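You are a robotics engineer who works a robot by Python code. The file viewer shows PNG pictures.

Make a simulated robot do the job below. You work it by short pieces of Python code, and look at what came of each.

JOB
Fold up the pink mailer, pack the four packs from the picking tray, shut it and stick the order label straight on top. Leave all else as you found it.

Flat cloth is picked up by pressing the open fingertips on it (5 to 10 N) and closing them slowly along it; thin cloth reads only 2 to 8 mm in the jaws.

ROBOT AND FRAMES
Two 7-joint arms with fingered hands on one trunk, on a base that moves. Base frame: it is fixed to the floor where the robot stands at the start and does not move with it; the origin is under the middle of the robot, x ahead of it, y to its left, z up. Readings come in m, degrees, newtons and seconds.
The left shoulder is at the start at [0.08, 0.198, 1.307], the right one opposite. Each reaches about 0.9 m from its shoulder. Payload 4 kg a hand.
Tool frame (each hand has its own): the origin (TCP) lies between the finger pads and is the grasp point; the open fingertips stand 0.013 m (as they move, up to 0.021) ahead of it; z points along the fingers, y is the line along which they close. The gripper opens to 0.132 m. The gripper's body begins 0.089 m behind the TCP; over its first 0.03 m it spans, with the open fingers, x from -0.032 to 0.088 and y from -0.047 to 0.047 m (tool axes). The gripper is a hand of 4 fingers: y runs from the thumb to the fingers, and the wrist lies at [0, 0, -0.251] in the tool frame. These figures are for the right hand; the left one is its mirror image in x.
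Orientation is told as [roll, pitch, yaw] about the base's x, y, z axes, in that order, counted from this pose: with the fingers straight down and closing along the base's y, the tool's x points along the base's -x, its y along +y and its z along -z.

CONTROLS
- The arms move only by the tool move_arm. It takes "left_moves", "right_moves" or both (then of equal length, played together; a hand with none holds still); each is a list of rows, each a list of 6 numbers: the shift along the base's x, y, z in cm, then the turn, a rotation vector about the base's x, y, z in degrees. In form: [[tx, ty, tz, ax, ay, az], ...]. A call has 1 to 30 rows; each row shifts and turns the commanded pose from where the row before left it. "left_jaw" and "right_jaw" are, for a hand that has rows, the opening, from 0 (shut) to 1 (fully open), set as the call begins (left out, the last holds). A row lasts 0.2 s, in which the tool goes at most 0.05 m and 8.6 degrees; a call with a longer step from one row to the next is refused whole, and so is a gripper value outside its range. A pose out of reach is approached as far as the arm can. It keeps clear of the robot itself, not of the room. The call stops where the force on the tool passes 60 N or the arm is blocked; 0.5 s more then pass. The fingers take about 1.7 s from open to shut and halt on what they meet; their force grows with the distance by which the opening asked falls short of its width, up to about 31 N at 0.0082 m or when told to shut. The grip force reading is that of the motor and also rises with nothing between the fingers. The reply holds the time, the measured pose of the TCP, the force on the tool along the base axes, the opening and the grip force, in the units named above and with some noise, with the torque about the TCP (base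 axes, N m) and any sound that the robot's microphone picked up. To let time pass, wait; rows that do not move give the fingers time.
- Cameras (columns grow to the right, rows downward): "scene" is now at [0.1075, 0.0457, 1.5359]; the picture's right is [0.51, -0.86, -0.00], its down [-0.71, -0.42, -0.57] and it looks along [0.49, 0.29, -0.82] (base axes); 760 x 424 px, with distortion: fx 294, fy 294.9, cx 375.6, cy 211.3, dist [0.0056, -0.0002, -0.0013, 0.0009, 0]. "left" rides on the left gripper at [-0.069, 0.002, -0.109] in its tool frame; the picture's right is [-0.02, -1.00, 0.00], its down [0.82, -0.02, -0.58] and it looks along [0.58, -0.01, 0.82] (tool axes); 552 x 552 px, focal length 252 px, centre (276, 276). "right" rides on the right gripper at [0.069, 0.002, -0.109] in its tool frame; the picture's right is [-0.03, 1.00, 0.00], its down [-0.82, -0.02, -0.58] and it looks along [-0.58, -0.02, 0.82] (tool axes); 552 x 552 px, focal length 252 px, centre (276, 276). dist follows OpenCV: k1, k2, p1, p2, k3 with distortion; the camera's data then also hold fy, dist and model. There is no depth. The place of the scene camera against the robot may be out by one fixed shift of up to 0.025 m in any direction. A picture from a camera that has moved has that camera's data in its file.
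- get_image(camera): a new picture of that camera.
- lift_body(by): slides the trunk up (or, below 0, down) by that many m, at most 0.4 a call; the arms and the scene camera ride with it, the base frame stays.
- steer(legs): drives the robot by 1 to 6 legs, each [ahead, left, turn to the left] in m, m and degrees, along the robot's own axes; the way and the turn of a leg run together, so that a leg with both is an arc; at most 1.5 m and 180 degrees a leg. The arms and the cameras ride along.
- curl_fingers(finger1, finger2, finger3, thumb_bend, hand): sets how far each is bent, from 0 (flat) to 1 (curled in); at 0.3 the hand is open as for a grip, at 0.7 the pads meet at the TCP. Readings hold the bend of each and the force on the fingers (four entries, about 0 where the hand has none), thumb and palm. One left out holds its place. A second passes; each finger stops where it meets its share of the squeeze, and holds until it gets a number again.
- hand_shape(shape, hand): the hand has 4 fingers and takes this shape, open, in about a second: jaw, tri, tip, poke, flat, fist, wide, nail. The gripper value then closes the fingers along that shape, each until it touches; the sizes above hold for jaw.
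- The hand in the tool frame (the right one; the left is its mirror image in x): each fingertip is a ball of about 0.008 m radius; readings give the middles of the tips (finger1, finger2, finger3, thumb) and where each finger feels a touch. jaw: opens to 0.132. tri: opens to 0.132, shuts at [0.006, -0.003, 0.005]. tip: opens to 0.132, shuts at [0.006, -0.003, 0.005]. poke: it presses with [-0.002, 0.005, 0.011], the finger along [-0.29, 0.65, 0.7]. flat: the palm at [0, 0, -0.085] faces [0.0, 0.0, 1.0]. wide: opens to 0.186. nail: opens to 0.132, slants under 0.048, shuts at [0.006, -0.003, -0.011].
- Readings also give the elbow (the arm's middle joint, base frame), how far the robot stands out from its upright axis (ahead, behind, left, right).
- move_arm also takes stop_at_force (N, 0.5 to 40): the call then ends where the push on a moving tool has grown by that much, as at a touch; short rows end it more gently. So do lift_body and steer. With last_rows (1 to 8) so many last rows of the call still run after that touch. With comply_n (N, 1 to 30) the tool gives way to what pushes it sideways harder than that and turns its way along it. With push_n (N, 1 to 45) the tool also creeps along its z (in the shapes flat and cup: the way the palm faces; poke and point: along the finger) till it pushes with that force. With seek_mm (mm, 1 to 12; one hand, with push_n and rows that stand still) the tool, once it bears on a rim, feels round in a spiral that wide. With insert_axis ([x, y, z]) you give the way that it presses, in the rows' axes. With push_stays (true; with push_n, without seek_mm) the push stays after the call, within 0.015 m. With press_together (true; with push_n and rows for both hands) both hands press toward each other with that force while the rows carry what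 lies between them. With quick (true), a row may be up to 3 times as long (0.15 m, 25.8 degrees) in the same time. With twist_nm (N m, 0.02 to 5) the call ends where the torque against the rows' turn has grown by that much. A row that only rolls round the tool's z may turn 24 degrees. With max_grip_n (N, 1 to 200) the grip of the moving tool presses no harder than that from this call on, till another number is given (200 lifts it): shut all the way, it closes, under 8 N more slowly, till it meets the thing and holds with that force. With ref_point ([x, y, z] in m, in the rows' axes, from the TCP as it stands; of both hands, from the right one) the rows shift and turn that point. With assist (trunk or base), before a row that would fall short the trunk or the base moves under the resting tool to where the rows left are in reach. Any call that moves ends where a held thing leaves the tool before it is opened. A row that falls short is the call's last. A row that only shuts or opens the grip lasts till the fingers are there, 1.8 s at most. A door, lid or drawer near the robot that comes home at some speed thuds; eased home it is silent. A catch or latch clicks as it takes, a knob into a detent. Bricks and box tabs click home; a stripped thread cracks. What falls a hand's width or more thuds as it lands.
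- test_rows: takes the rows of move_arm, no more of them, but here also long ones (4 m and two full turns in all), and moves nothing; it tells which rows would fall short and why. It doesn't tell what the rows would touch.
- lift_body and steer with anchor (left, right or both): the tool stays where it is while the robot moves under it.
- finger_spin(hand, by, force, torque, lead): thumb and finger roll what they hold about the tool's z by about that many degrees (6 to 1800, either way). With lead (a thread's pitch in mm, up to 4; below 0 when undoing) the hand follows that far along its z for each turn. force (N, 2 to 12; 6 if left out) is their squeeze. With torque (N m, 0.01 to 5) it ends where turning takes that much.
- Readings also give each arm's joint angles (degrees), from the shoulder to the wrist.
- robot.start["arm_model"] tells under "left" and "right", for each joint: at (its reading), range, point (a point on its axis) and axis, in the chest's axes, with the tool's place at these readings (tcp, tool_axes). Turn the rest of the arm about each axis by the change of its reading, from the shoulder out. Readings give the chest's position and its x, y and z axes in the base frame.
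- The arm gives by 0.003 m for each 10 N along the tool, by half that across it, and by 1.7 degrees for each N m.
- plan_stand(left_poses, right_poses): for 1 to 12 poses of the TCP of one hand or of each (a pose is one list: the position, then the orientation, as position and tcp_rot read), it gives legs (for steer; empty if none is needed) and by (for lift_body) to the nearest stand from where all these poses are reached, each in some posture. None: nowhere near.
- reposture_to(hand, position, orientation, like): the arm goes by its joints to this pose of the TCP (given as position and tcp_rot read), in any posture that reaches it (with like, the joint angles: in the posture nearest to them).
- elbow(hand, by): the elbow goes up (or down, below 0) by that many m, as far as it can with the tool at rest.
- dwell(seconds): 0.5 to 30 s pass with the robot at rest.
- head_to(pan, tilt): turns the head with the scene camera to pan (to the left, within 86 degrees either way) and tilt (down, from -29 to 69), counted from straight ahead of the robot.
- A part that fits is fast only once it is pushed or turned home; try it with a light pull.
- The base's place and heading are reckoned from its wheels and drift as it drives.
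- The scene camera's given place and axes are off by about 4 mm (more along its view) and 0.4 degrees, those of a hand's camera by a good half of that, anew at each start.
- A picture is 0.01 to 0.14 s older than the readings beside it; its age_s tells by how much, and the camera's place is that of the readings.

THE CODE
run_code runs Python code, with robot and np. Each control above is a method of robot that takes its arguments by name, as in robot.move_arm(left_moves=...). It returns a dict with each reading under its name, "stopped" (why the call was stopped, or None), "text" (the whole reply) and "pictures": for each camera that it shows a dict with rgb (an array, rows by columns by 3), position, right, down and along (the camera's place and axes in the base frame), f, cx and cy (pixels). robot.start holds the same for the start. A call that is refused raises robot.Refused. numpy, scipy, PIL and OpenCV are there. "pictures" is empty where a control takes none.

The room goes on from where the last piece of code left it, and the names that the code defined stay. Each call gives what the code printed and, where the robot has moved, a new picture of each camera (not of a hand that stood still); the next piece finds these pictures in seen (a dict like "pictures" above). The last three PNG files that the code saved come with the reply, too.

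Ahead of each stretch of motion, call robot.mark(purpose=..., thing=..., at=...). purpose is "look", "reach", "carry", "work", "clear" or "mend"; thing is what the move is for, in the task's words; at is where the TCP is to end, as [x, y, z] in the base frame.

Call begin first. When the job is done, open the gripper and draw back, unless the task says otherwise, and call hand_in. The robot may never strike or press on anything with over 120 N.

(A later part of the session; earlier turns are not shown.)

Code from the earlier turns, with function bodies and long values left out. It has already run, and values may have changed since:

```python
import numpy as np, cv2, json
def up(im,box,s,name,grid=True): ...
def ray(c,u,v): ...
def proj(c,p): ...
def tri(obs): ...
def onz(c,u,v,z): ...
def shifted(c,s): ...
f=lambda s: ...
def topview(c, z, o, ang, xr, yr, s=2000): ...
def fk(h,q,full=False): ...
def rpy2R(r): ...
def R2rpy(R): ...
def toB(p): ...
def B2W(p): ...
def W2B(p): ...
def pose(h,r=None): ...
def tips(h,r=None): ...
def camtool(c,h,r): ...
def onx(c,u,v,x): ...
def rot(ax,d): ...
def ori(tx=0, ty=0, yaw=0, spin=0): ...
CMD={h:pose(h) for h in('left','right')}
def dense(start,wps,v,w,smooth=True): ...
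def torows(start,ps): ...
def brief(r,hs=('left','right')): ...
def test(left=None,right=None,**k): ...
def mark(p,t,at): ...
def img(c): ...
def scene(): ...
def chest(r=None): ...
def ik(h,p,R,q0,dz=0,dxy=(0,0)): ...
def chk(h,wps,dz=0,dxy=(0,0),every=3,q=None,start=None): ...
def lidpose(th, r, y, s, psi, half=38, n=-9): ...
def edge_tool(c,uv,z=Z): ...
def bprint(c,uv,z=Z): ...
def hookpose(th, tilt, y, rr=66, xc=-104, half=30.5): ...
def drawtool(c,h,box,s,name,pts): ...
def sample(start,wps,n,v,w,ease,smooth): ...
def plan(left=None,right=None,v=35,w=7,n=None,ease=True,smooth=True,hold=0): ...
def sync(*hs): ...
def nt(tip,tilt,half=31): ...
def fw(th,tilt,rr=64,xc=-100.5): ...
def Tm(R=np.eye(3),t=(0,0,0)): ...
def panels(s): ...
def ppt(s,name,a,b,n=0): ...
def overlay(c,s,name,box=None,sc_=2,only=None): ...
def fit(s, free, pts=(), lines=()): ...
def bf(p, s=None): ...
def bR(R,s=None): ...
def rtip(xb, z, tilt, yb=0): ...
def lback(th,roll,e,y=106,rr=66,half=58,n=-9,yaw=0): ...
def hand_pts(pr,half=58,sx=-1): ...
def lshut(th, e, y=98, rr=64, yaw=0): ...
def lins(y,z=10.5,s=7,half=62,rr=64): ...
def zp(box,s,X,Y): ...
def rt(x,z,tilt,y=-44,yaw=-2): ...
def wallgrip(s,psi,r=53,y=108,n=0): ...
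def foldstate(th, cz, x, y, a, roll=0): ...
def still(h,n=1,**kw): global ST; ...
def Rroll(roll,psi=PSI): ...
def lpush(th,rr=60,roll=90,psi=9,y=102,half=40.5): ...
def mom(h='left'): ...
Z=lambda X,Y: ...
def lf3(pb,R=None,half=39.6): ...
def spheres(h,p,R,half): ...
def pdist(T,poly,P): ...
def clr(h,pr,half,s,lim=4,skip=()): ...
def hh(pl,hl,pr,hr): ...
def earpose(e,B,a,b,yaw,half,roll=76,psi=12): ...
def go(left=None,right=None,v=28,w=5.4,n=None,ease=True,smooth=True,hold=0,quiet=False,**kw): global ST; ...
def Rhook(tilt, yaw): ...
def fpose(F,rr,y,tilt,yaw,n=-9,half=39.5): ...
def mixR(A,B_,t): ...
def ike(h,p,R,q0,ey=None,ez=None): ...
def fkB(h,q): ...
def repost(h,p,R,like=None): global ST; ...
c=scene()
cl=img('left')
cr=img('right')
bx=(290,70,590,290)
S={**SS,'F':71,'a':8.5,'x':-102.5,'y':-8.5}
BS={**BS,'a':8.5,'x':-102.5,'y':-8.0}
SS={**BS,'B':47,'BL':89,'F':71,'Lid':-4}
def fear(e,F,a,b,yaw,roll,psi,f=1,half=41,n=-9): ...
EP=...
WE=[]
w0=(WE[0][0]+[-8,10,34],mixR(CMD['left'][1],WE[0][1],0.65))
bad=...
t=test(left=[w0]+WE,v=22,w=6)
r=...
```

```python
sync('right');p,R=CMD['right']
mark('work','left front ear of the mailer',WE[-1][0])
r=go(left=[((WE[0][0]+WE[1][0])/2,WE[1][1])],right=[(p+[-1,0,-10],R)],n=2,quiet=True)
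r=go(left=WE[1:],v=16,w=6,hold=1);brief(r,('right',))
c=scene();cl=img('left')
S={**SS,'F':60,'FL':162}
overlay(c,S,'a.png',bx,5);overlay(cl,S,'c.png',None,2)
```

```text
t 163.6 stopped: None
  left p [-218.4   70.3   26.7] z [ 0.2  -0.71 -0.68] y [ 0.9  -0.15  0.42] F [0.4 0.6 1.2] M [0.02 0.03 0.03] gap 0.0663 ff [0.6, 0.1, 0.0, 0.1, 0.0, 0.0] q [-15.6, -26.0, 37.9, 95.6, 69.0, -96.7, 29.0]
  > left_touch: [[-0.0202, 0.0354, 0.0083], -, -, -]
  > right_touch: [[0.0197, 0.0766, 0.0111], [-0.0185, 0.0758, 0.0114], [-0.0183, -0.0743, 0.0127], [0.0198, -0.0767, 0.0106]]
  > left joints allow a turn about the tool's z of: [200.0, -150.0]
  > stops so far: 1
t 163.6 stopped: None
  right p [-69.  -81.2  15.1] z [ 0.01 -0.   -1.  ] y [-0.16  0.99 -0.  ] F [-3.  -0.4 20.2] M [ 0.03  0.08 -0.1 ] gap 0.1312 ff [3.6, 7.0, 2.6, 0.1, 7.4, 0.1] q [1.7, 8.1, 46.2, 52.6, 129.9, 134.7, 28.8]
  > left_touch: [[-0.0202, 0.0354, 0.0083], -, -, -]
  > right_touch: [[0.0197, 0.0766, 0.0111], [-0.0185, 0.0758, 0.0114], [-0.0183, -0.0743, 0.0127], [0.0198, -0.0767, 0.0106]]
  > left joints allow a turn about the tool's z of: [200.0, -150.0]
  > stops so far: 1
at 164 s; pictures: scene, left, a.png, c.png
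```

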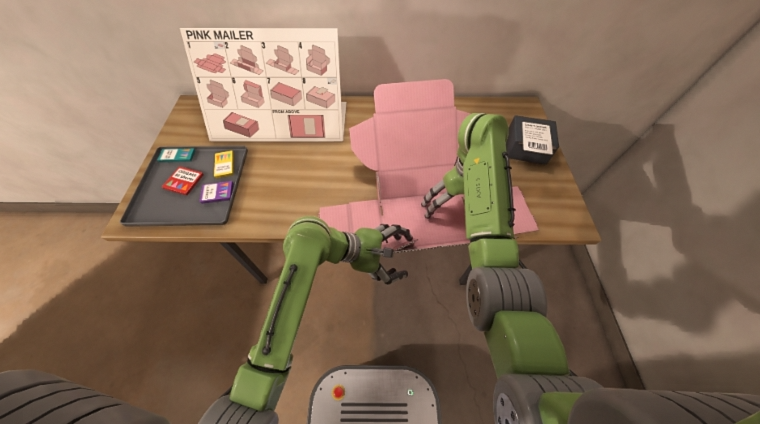

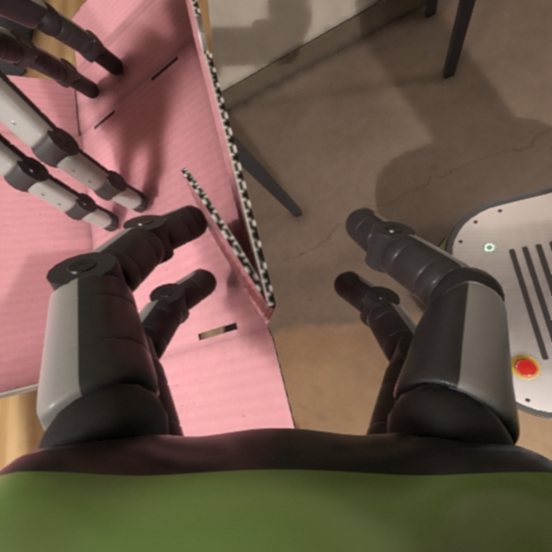

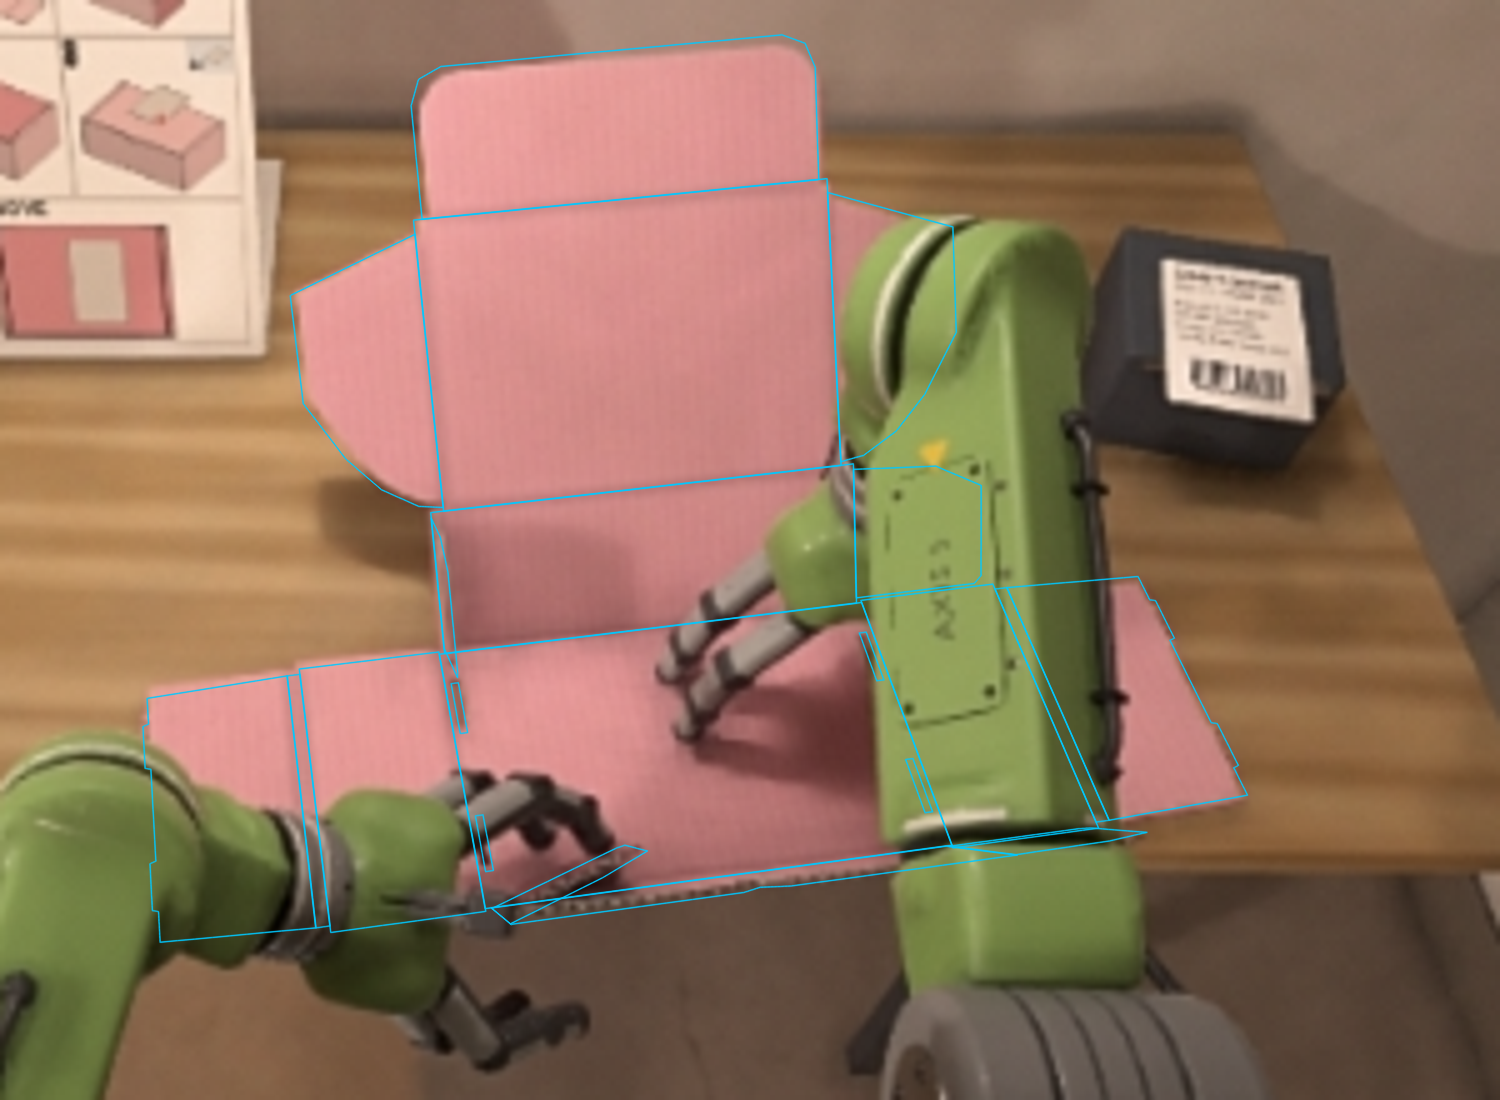

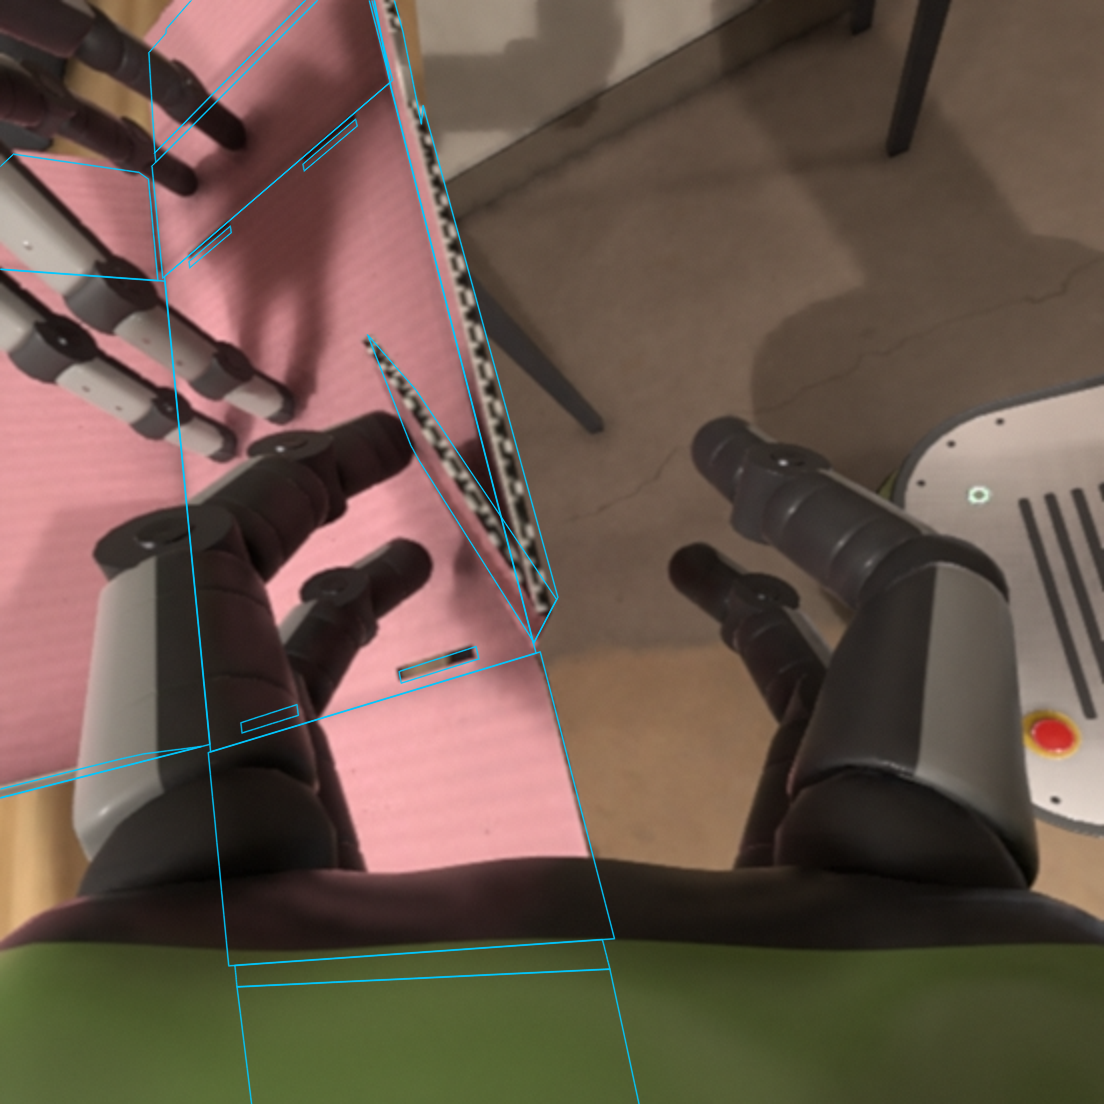

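```python
SS={**SS,'FL':88,'BL':88}
def spose(S_,RI,a,b,tilt,yaw,n=-9,half=41):
    s={**SS,'SL':S_,'RL':RI/2,'IL':RI/2};R=bR(Rhook(tilt,yaw))
    return (ppt(s,'IL',a,b,n)-R@np.array([18.2,-half,5]),R),s
SP=[(0,0,-97,62,50,-33,-14),(0,0,-52,58,50,-33,-15),(15,16,-50,54,51,-42),(40,26,-45,48,52,-56),(65,30,-38,46,52,-68),(88,34,-32,46,50,-72),(100,42,-30,48,48,-74)]
WS=[]
for e in SP:
    pr,s=spose(*e);WS.append(pr);print(e[0],pr[0].round(0),clr('left',pr,41,s),hh(pr,41,pose('right'),74))
back=[fear(125,66,44,56,-4,108,48)[0],fear(85,71,46,58,8,108,46,1,41,-13)[0]]
w1=(WS[0][0]+[0,-28,16],mixR(back[1][1],WS[0][1],0.7))
for pr in sample(back[1],[w1,WS[0],WS[1]],10,25,6,False,True): print(pr[0].round(0),clr('left',pr,41,SS,5))
q=chk('left',back+[w1]+WS);t=test(left=back+[w1]+WS[:2],v=24,w=6)
```

```text
0 [-225.  216.   22.] {} ('f1T', 'f1d', 207)
0 [-180.  219.   21.] {'f3m|IL-': -3, 'f3d|IL-': -1} ('f1T', 'f1d', 192)
15 [-181.  207.   79.] {'f3m|IL-': 1, 'f3d|IL-': 0, 'f3T|IL-': 0, 'thd|IL+': -3, 'thT|IL+': -4} ('f1T', 'f1m', 190)
40 [-177.  167.  132.] {'f3d|IL-': 3, 'f3T|IL-': 0, 'thd|IL-': 2, 'thd|IL+': -2, 'thT|IL+': 1} ('f1T', 'f1m', 172)
65 [-169.  116.  160.] {'f3T|IL-': 0, 'thd|IL-': -8, 'thT|IL+': -4} ('f1T', 'body', 132)
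88 [-156.   62.  164.] {'f3T|IL-': 0, 'thd|IL-': -4, 'thT|IL+': -9} ('f2T', 'body', 81)
100 [-149.   29.  154.] {'f3T|IL-': 0, 'thd|IL-': -2, 'thT|IL-': -6} ('f2T', 'body', 44)
[-207.  136.   42.] {}
[-213.  147.   41.] {}
[-218.  158.   41.] {}
[-222.  169.   40.] {}
[-224.  180.   39.] {}
[-225.  191.   37.] {}
[-225.  205.   29.] {}
[-225.  215.   22.] {}
[-213.  218.   21.] {}
[-180.  219.   21.] {'f3m|IL-': -3, 'f3d|IL-': -1, 'thd|IL-': 5}
0 [-209.   75.   34.] [-16. -26.  39.  96.  67. -97.  35.]  elb [-557.  329.  141.] wr [-268.  248.  206.]
3 [-200.  115.   42.] [-12. -33.  41. 102.  60. -92.  47.]  elb [-586.  335.  144.] wr [-294.  271.  215.]
6 [-209.  154.   41.] [-11. -38.  38. 110.  50. -86.  37.]  elb [-624.  342.  147.] wr [-331.  283.  219.]
9 [-225.  183.   38.] [-13. -44.  33. 119.  38. -77.  21.]  elb [-667.  355.  154.] wr [-373.  285.  213.]
12 [-225.  216.   22.] [-12. -46.  25. 122.  29. -61.   1.]  elb [-700.  359.  161.] wr [-400.  296.  183.]
15 [-180.  215.   43.] [ -5. -38.  29. 117.  41. -72.  -6.]  elb [-650.  337.  144.] wr [-350.  309.  203.]
18 [-179.  183.  116.] [ -3. -35.  40. 116.  59. -94.  -6.]  elb [-603.  331.  145.] wr [-324.  317.  272.]
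21 [-170.  123.  159.] [  -8.  -26.   47.  107.   72. -108.   -2.]  elb [-534.  326.  153.] wr [-275.  291.  313.]
24 [-154.   52.  162.] [ -18.  -15.   48.   96.   68. -109.    1.]  elb [-484.  305.  163.] wr [-237.  224.  326.]
25 [-149.   29.  154.] [ -22.  -12.   46.   93.   66. -108.    1.]  elb [-472.  296.  165.] wr [-227.  199.  322.]
17 rows: every row is in reach
left fingertips at the last pose, as now bent (base frame): [[0.253, 0.511, 0.849], [0.257, 0.547, 0.849], [0.204, 0.552, 0.787], [0.201, 0.515, 0.787]]
at 164 s; pictures: scene
```

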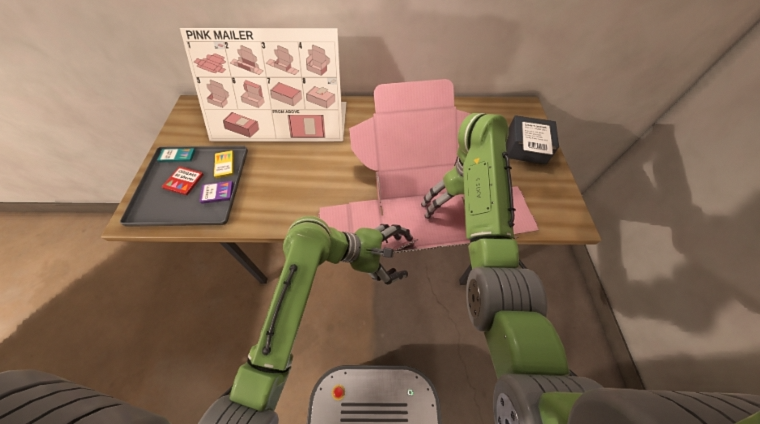

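```python
SP=[(0,0,-97,62,50,-35,-14),(0,0,-58,60,50,-38,-15),(15,16,-59,55,51,-50),(40,26,-58,49,52,-62),(65,30,-57,46,52,-70),(88,34,-56,46,50,-74),(100,42,-56,48,48,-76)]
WS=[]
for e in SP:
    pr,s=spose(*e);WS.append(pr);print(e[0],pr[0].round(0),clr('left',pr,41,s),hh(pr,41,pose('right'),74))
w1=(WS[0][0]+[0,-28,16],mixR(back[1][1],WS[0][1],0.7))
t=test(left=back+[w1]+WS[:2],v=24,w=6)
mark('reach','left side wall of the mailer',WS[1][0])
r=go(left=back+[w1]+WS[:2],v=24,w=6);brief(r,('right',))
t=test(left=WS[2:],v=20,w=6)
c=scene();cl=img('left')
overlay(c,SS,'a.png',bx,5);overlay(cl,SS,'c.png',None,2)
```

```text
0 [-226.  215.   22.] {} ('f1T', 'f1d', 207)
0 [-188.  219.   21.] {'f3m|IL-': 1, 'f3d|IL-': 0} ('f1T', 'f1d', 194)
15 [-194.  206.   79.] {'f3d|IL-': 1, 'f3T|IL-': 0} ('f1T', 'f1m', 193)
40 [-193.  165.  133.] {'f3d|IL-': 4, 'f3T|IL-': 0} ('f1T', 'f1m', 179)
65 [-188.  114.  160.] {'f3T|IL-': 0} ('f2T', 'body', 140)
88 [-181.   59.  164.] {'f3T|IL-': 0} ('f2T', 'body', 87)
100 [-176.   25.  154.] {'f3T|IL-': 0} ('f2T', 'body', 54)
17 rows: every row is in reach
left fingertips at the last pose, as now bent (base frame): [[0.243, 0.506, 0.85], [0.25, 0.542, 0.85], [0.198, 0.551, 0.787], [0.191, 0.515, 0.787]]
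t 167.5 stopped: None
  left p [-189.4  217.6   21.3] z [ 0.67 -0.38 -0.64] y [ 0.56 -0.32  0.77] F [ 0.3  0.3 -0.1] M [ 0.03  0.01 -0.01] gap 0.0663 ff [0.1, 0.0, 0.0, 0.0, 0.0, 0.0] q [-4.8, -39.5, 27.9, 115.5, 40.9, -68.5, -9.8]
  > right_touch: [[0.0193, 0.077, 0.011], [-0.0182, 0.074, 0.0119], [-0.0179, -0.0734, 0.0119], [0.0198, -0.0769, 0.0101]]
  > left joints allow a turn about the tool's z of: [160.0, -190.0]
  > stops so far: 1
t 167.5 stopped: None
  right p [-68.9 -81.6  15.5] z [ 0.01  0.   -1.  ] y [-0.17  0.99 -0.  ] F [ 0.1 -1.1 20.8] M [ 0.09  0.27 -0.03] gap 0.1316 ff [8.8, 2.3, 1.6, 0.1, 7.7, 0.1] q [1.8, 8.3, 46.2, 52.3, 129.9, 134.8, 28.6]
  > right_touch: [[0.0193, 0.077, 0.011], [-0.0182, 0.074, 0.0119], [-0.0179, -0.0734, 0.0119], [0.0198, -0.0769, 0.0101]]
  > left joints allow a turn about the tool's z of: [160.0, -190.0]
  > stops so far: 1
16 rows: every row is in reach
left fingertips at the last pose, as now bent (base frame): [[0.299, 0.316, 0.982], [0.326, 0.339, 0.982], [0.289, 0.381, 0.921], [0.262, 0.356, 0.921]]
at 168 s; pictures: scene, left, a.png, c.png
```

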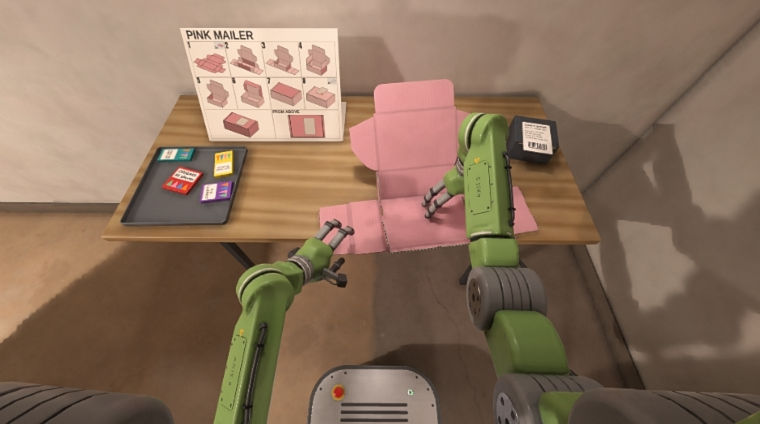

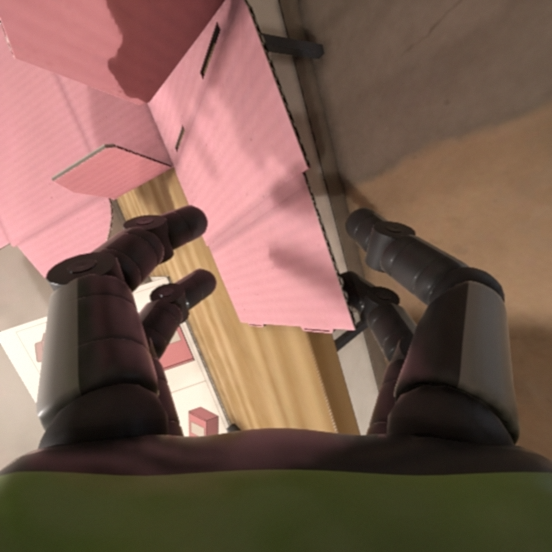

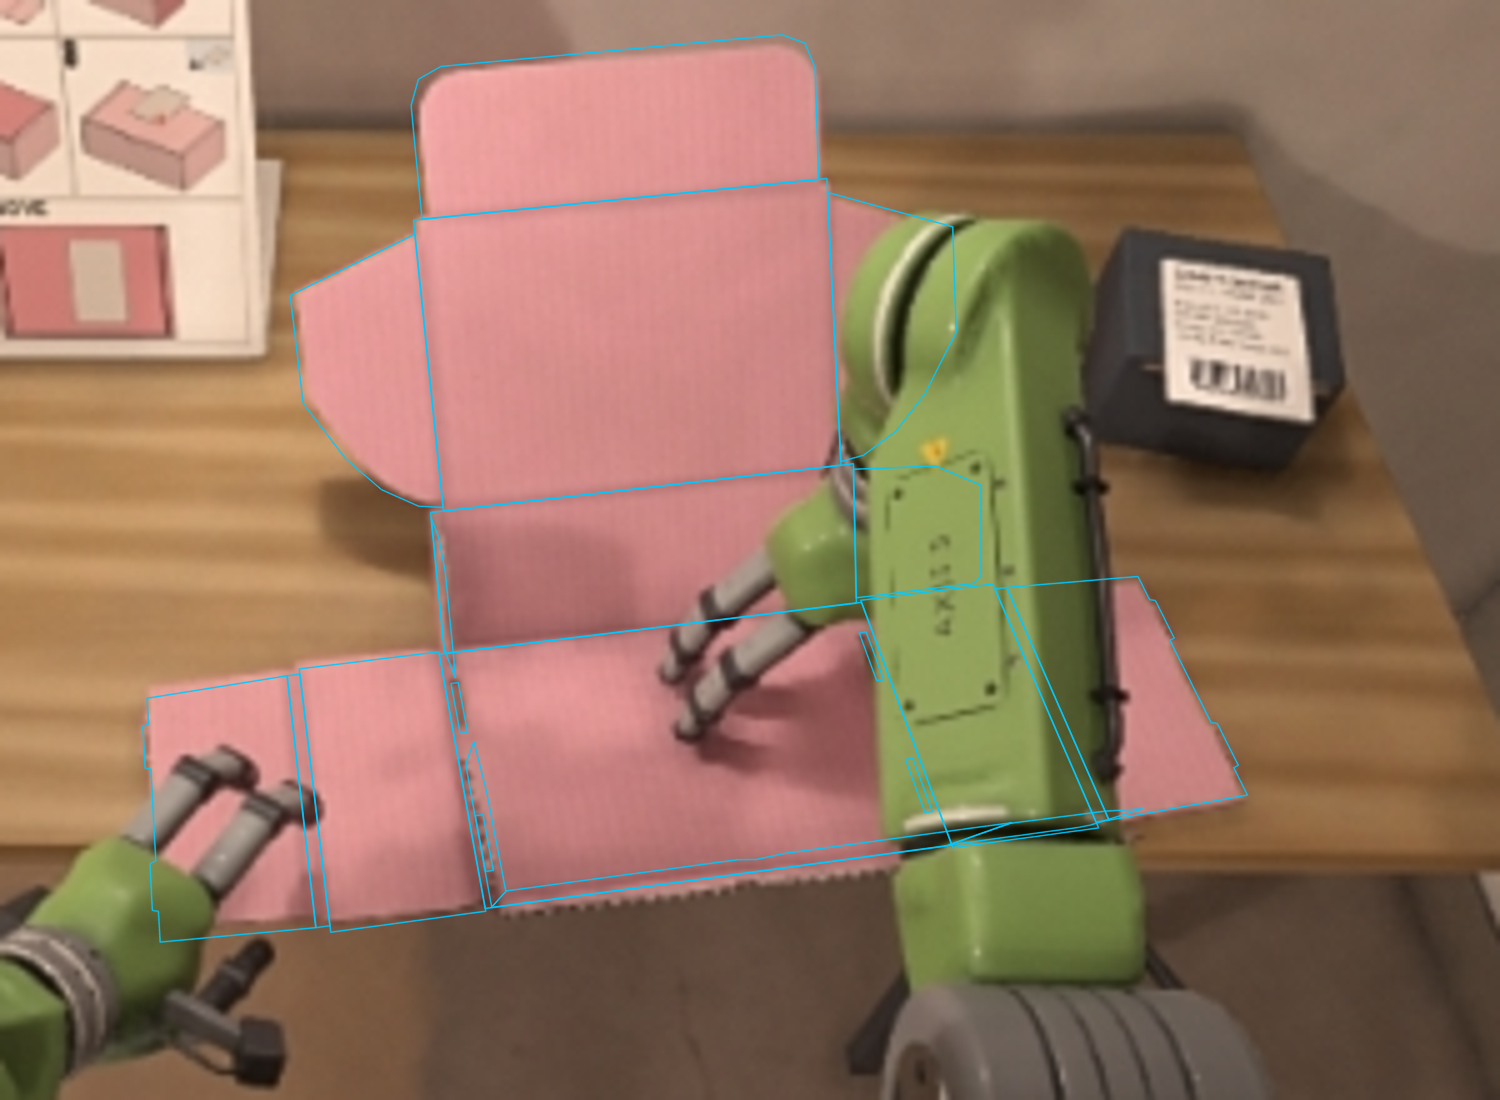

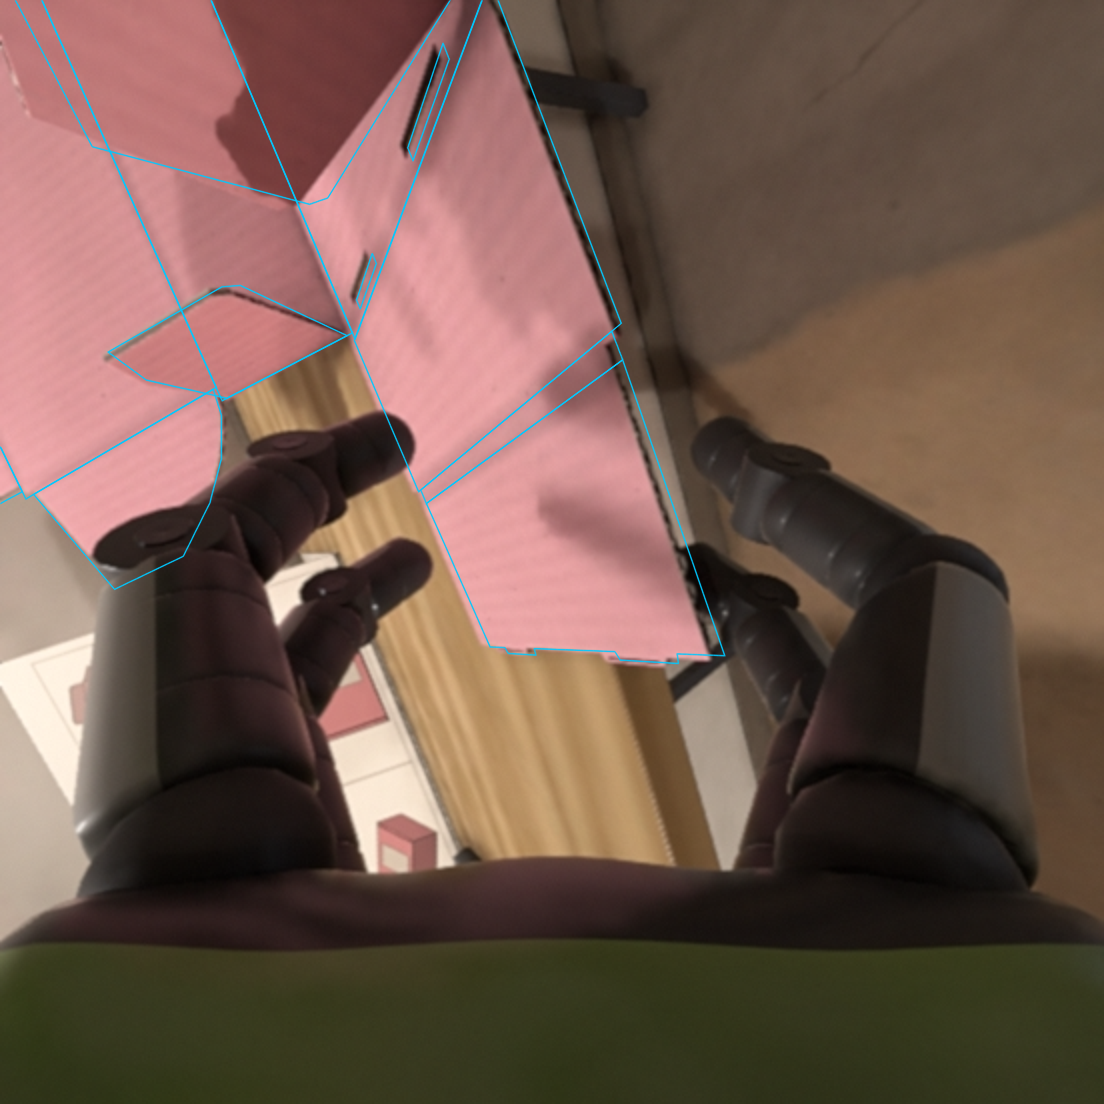

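```python
SS={**SS,'F':61}
SP=[(15,16,-55,55,51,-51),(40,26,-54,49,52,-63),(65,30,-53,46,52,-71),(88,34,-53,46,50,-75),(98,40,-53,47,48,-76)]
WS=[spose(*e)[0] for e in SP]
mark('work','left side wall of the mailer',WS[-1][0])
r=go(left=WS,v=20,w=6);brief(r,('right',))
c=scene();cl=img('left');cr=img('right')
S={**SS,'SL':98,'RL':20,'IL':20}
overlay(c,S,'a.png',bx,5);overlay(cl,S,'c.png',None,2)
```

```text
t 171.2 stopped: None
  left p [-174.6   32.2  156.3] z [ 0.29 -0.68 -0.67] y [ 0.26 -0.62  0.74] F [-1.3  1.9 -0.5] M [0.05 0.03 0.06] gap 0.0662 ff [0.0, 0.1, 1.6, 0.0, 0.1, 0.1] q [-22.0, -17.3, 50.2, 95.4, 67.4, -110.1, 1.6]
  > left_touch: [-, -, [0.014, -0.0418, 0.014], -]
  > right_touch: [[0.0198, 0.0776, 0.0109], [-0.0188, 0.074, 0.0117], [-0.0182, -0.0738, 0.0127], [0.0208, -0.0772, 0.0108]]
  > left joints allow a turn about the tool's z of: [180.0, -180.0]
  > stops so far: 1
t 171.2 stopped: None
  right p [-68.9 -81.2  15.3] z [ 0.01  0.   -1.  ] y [-0.16  0.99  0.  ] F [-1.2  0.5 20.4] M [ 0.05  0.34 -0.03] gap 0.1316 ff [10.5, 0.9, 2.3, 0.0, 7.2, 0.1] q [1.8, 8.3, 46.2, 52.3, 129.8, 135.0, 28.6]
  > left_touch: [-, -, [0.014, -0.0418, 0.014], -]
  > right_touch: [[0.0198, 0.0776, 0.0109], [-0.0188, 0.074, 0.0117], [-0.0182, -0.0738, 0.0127], [0.0208, -0.0772, 0.0108]]
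  > left joints allow a turn about the tool's z of: [180.0, -180.0]
  > stops so far: 1
at 171 s; pictures: scene, left, a.png, c.png
```

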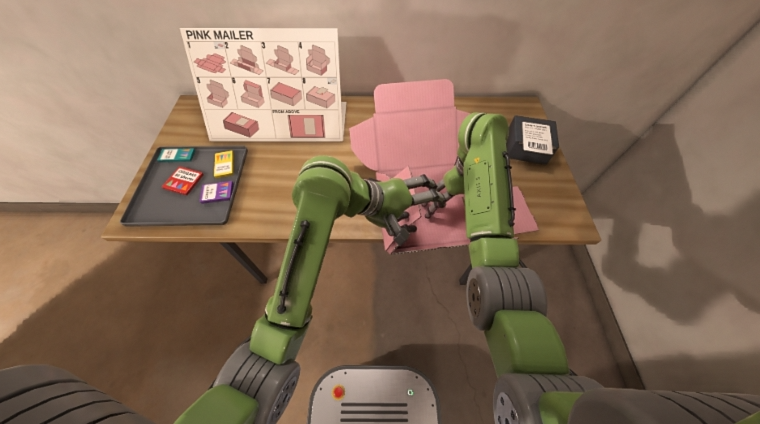

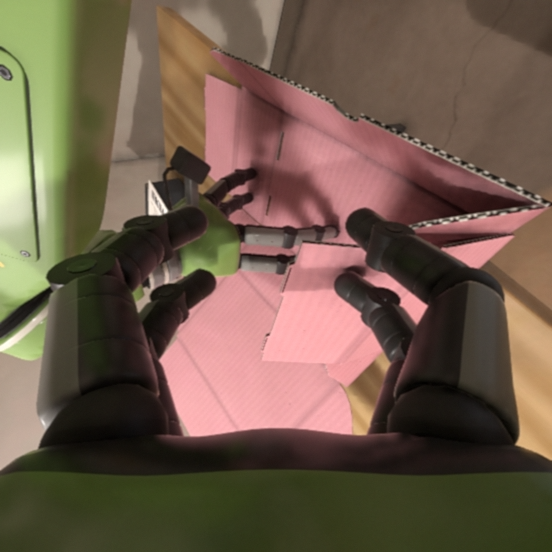

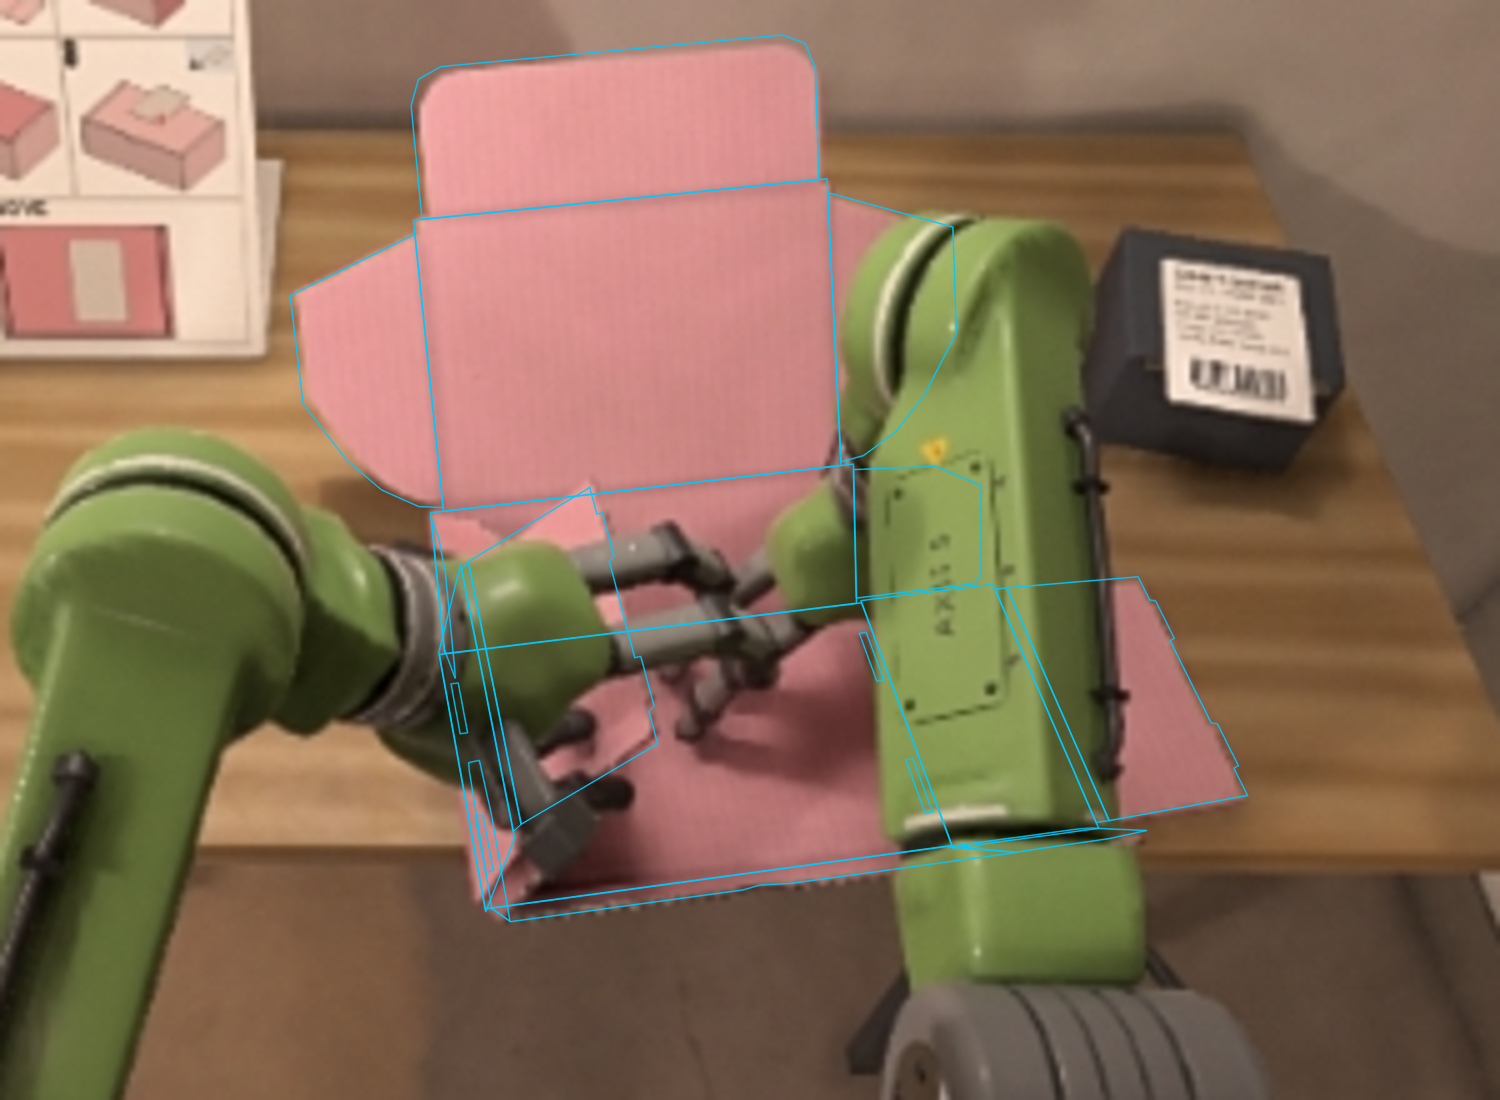

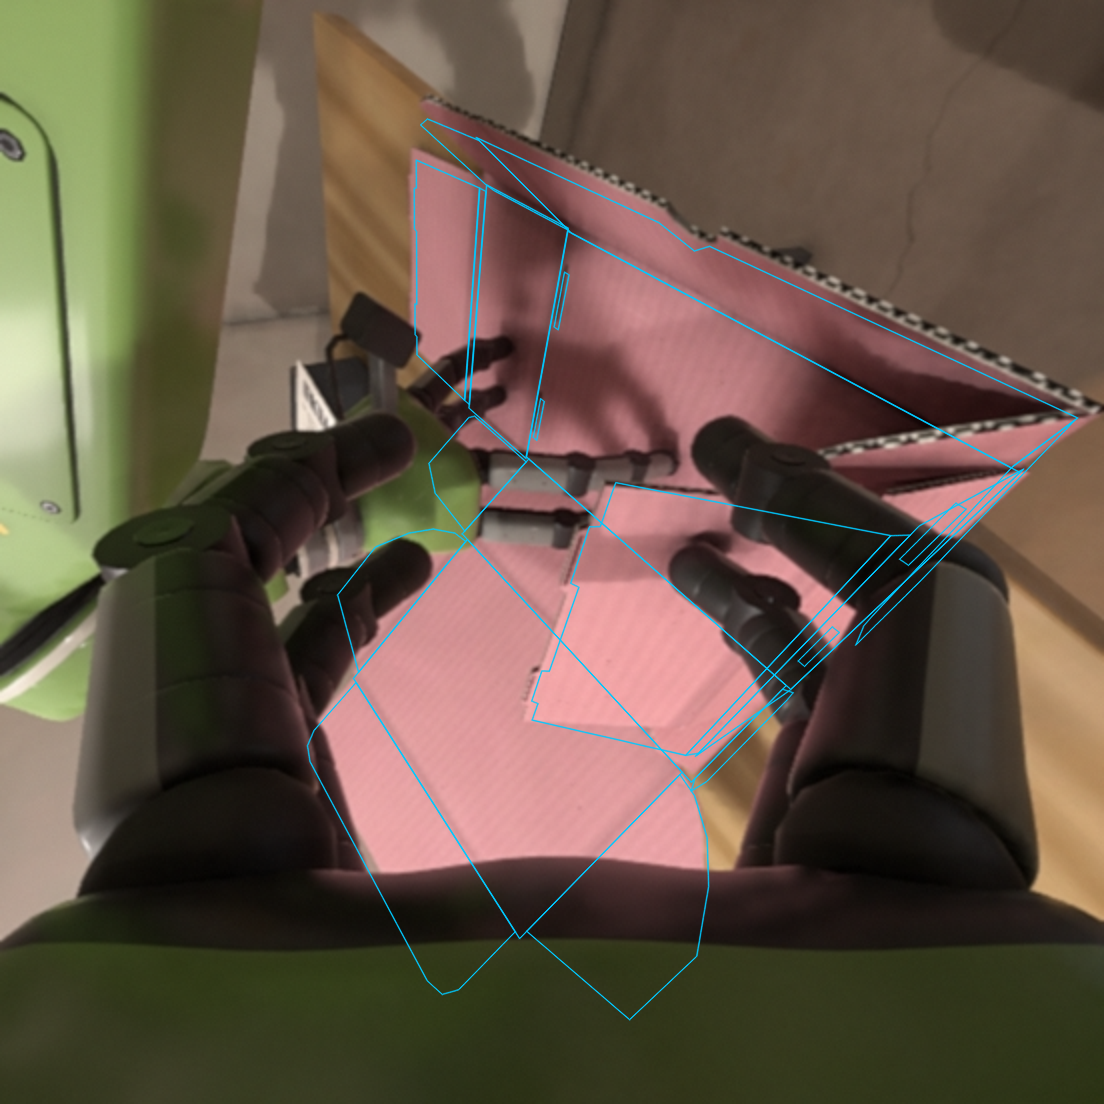

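```python
def spheres(h,p,R,half):
    hs=[8,39.5,74,87,101.5]
    I=lambda v:np.interp(half,hs,v)
    sx=-1 if h=='left' else 1
    out=[]
    for nm,x,sy in(('f1',sx*18,1),('f2',-sx*18,1),('f3',-sx*18,-1),('th',sx*18,-1)):
        ch=[(np.array([x,sy*26,-85.]),10),(np.array([x,sy*I([37,55,68,70,72]),I([-38,-45,-55,-60,-66])]),10),(np.array([x,sy*I([22,50,75,84,92]),I([-13,-16,-19,-27,-36])]),9),(np.array([x,sy*half,I([5,5,5,-2,-13])]),8)]
        for k,((a,ra),(b,rb)) in enumerate(zip(ch[:-1],ch[1:])):
            for t in(0,.25,.5,.75): out.append((nm+'pmd'[k],a+(b-a)*t,ra+(rb-ra)*t))
        out.append((nm+'T',ch[-1][0],8))
    for z in(-101,-125,-150):
        for x in(-22,0,22):
            for y in(-34,0,34): out.append(('body',np.array([x,y,z]),13))
    for z in(-180,-215): out.append(('neck',np.array([0,0,z]),38))
    out.append(('wrist',np.array([0,0,-251]),55))
    out.append(('cam',np.array([sx*72,0,-117]),18))
    return [(n,p+R@v,r_) for n,v,r_ in out]
SS={**SS,'F':56,'SL':60,'RL':3,'IL':3}
def span(f1,yaw,roll,psi,half=101.5,zt=-13):
    R=rot('z',yaw)@Rroll(roll,psi)
    return bf(np.array(f1)-R@np.array([-18.2,half,zt])),bR(R)
pre=span((142,225,56),-12,90,14)
ret=[spose(80,24,-53,48,52,-76)[0],spose(50,6,-50,52,56,-80,-14)[0]]
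mid=(bf((-20,270,105)),mixR(ret[1][1],pre[1],0.55))
for pr in sample(ret[1],[mid,pre],10,25,6,False,True): print(pr[0].round(0),clr('left',pr,41,SS,5))
print('pre',clr('left',pre,101.5,SS,8))
A=span((147,104,52),-15,90,14);print('A',A[0].round(0),clr('left',A,101.5,SS,4))
q=chk('left',ret+[mid,pre,A]);t=test(left=ret+[mid,pre,A],v=30,w=7)
```

```text
[-193.  198.  136.] {}
[-188.  220.  132.] {}
[-182.  237.  125.] {}
[-175.  249.  118.] {}
[-166.  255.  109.] {}
[-157.  256.  100.] {}
[-146.  255.   88.] {}
[-131.  252.   72.] {}
[-115.  245.   54.] {}
[-97. 234.  35.] {}
pre {}
A [-74. 120.  31.] {'f1m|DL+': 3, 'f1m|DL-': -3, 'f1d|DL-': 0, 'thd|SL-': 0, 'thT|SL-': -3}
0 [-178.   56.  164.] [ -17.  -20.   51.   98.   72. -112.   -0.]  elb [-499.  311.  163.] wr [-251.  233.  327.]
3 [-190.  130.  158.] [  -2.  -27.   51.  102.   88. -117.   -9.]  elb [-530.  327.  157.] wr [-261.  320.  306.]
6 [-194.  188.  133.] [  11.  -27.   51.   95.  103. -128.  -11.]  elb [-531.  333.  158.] wr [-252.  389.  273.]
9 [-184.  230.  122.] [  18.  -22.   57.   78.  117. -141.    7.]  elb [-497.  347.  173.] wr [-216.  441.  255.]
12 [-168.  254.  110.] [  21.  -15.   59.   60.  126. -149.   22.]  elb [-462.  365.  189.] wr [-178.  476.  229.]
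15 [-143.  253.   82.] [  21.   -4.   52.   46.  125. -146.   29.]  elb [-425.  377.  194.] wr [-138.  485.  180.]
18 [-108.  241.   43.] [  18.   14.   36.   31.  121. -137.   29.]  elb [-374.  388.  201.] wr [-95. 482. 115.]
21 [-87. 208.  33.] [  14.   24.   26.   25.  118. -130.   27.]  elb [-343.  382.  212.] wr [-67. 452.  94.]
24 [-74. 120.  31.] [   4.   28.   21.   25.  113. -118.   21.]  elb [-328.  343.  213.] wr [-47. 362.  92.]
23 rows: every row is in reach
left fingertips at the last pose, as now bent (base frame): [[0.399, 0.474, 0.848], [0.397, 0.482, 0.813], [0.317, 0.464, 0.813], [0.319, 0.456, 0.849]]
at 171 s; pictures: scene
```

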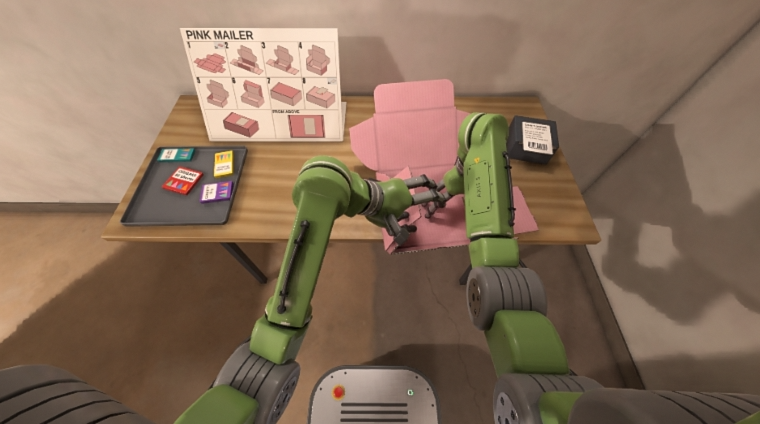

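```python
pre=span((142,220,54),-12,90,11)
ret=[spose(80,24,-53,48,52,-76)[0],spose(52,6,-50,52,56,-80,-10)[0]]
mid=(bf((-20,262,112)),mixR(ret[1][1],pre[1],0.6))
for pr in sample(ret[0],[ret[1],mid,pre],10,25,6,False,True): print(pr[0].round(0),clr('left',pr,74,SS,5))
mark('reach','front and back walls of the mailer',pre[0])
r=go(left=ret+[mid,pre],v=30,w=7,left_jaw=1)
r=robot.hand_shape(shape='wide',hand='left');ST=r;brief(r);print(r['left_fingertips'])
c=scene();cl=img('left')
overlay(c,SS,'a.png',bx,5);overlay(cl,SS,'c.png',None,2)
```

```text
[-191.  135.  154.] {}
[-194.  169.  143.] {}
[-192.  194.  135.] {}
[-186.  216.  130.] {}
[-178.  234.  125.] {}
[-169.  245.  119.] {}
[-158.  248.  109.] {}
[-142.  246.   91.] {}
[-121.  240.   64.] {}
[-96. 227.  34.] {}
t 175.5 stopped: None
  left p [-96.4 228.1  34.5] z [-0.06 -0.98 -0.18] y [ 1.   -0.06 -0.  ] F [-0.5  0.2 -0.1] M [0.02 0.   0.07] gap 0.1315 ff [0.1, 0.0, 0.1, 0.0, 0.1, 0.0] q [17.0, 22.5, 28.2, 20.8, 122.2, -133.7, 26.7]
  > right_touch: [[0.0201, 0.0758, 0.0108], [-0.0177, 0.0744, 0.0121], [-0.0176, -0.0735, 0.0116], [0.0195, -0.0769, 0.0114]]
  > left joints allow a turn about the tool's z of: [210.0, -150.0]
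  > stops so far: 1
t 176.4 stopped: None
  left p [-96.2 228.   34.6] z [-0.06 -0.98 -0.19] y [ 1.   -0.06  0.  ] F [ 0.5 -1.3 -0.2] M [ 0.01  0.01 -0.01] gap 0.1857 ff [0.0, 0.0, 0.0, 0.0, 0.0, 0.0] q [17.0, 22.0, 28.6, 21.2, 122.0, -133.4, 26.7]
  right p [-67.9 -80.7  13.7] z [ 0.01  0.   -1.  ] y [-0.16  0.99  0.  ] F [-1.  -1.1 21.5] M [0.16 0.26 0.03] gap 0.1318 ff [9.5, 2.1, 3.0, 0.0, 6.2, 0.1] q [1.9, 8.1, 46.3, 52.5, 129.9, 135.0, 28.5]
  > right_touch: [[0.0201, 0.0779, 0.0109], [-0.0177, 0.0737, 0.0114], [-0.0184, -0.0746, 0.0106], [0.02, -0.0772, 0.0112]]
  > stops so far: 1
[[-0.0185, 0.101, -0.0116], [0.0182, 0.1024, -0.0119], [0.0176, -0.1023, -0.013], [-0.0171, -0.1013, -0.0139]]
at 176 s; pictures: scene, left, a.png, c.png
```

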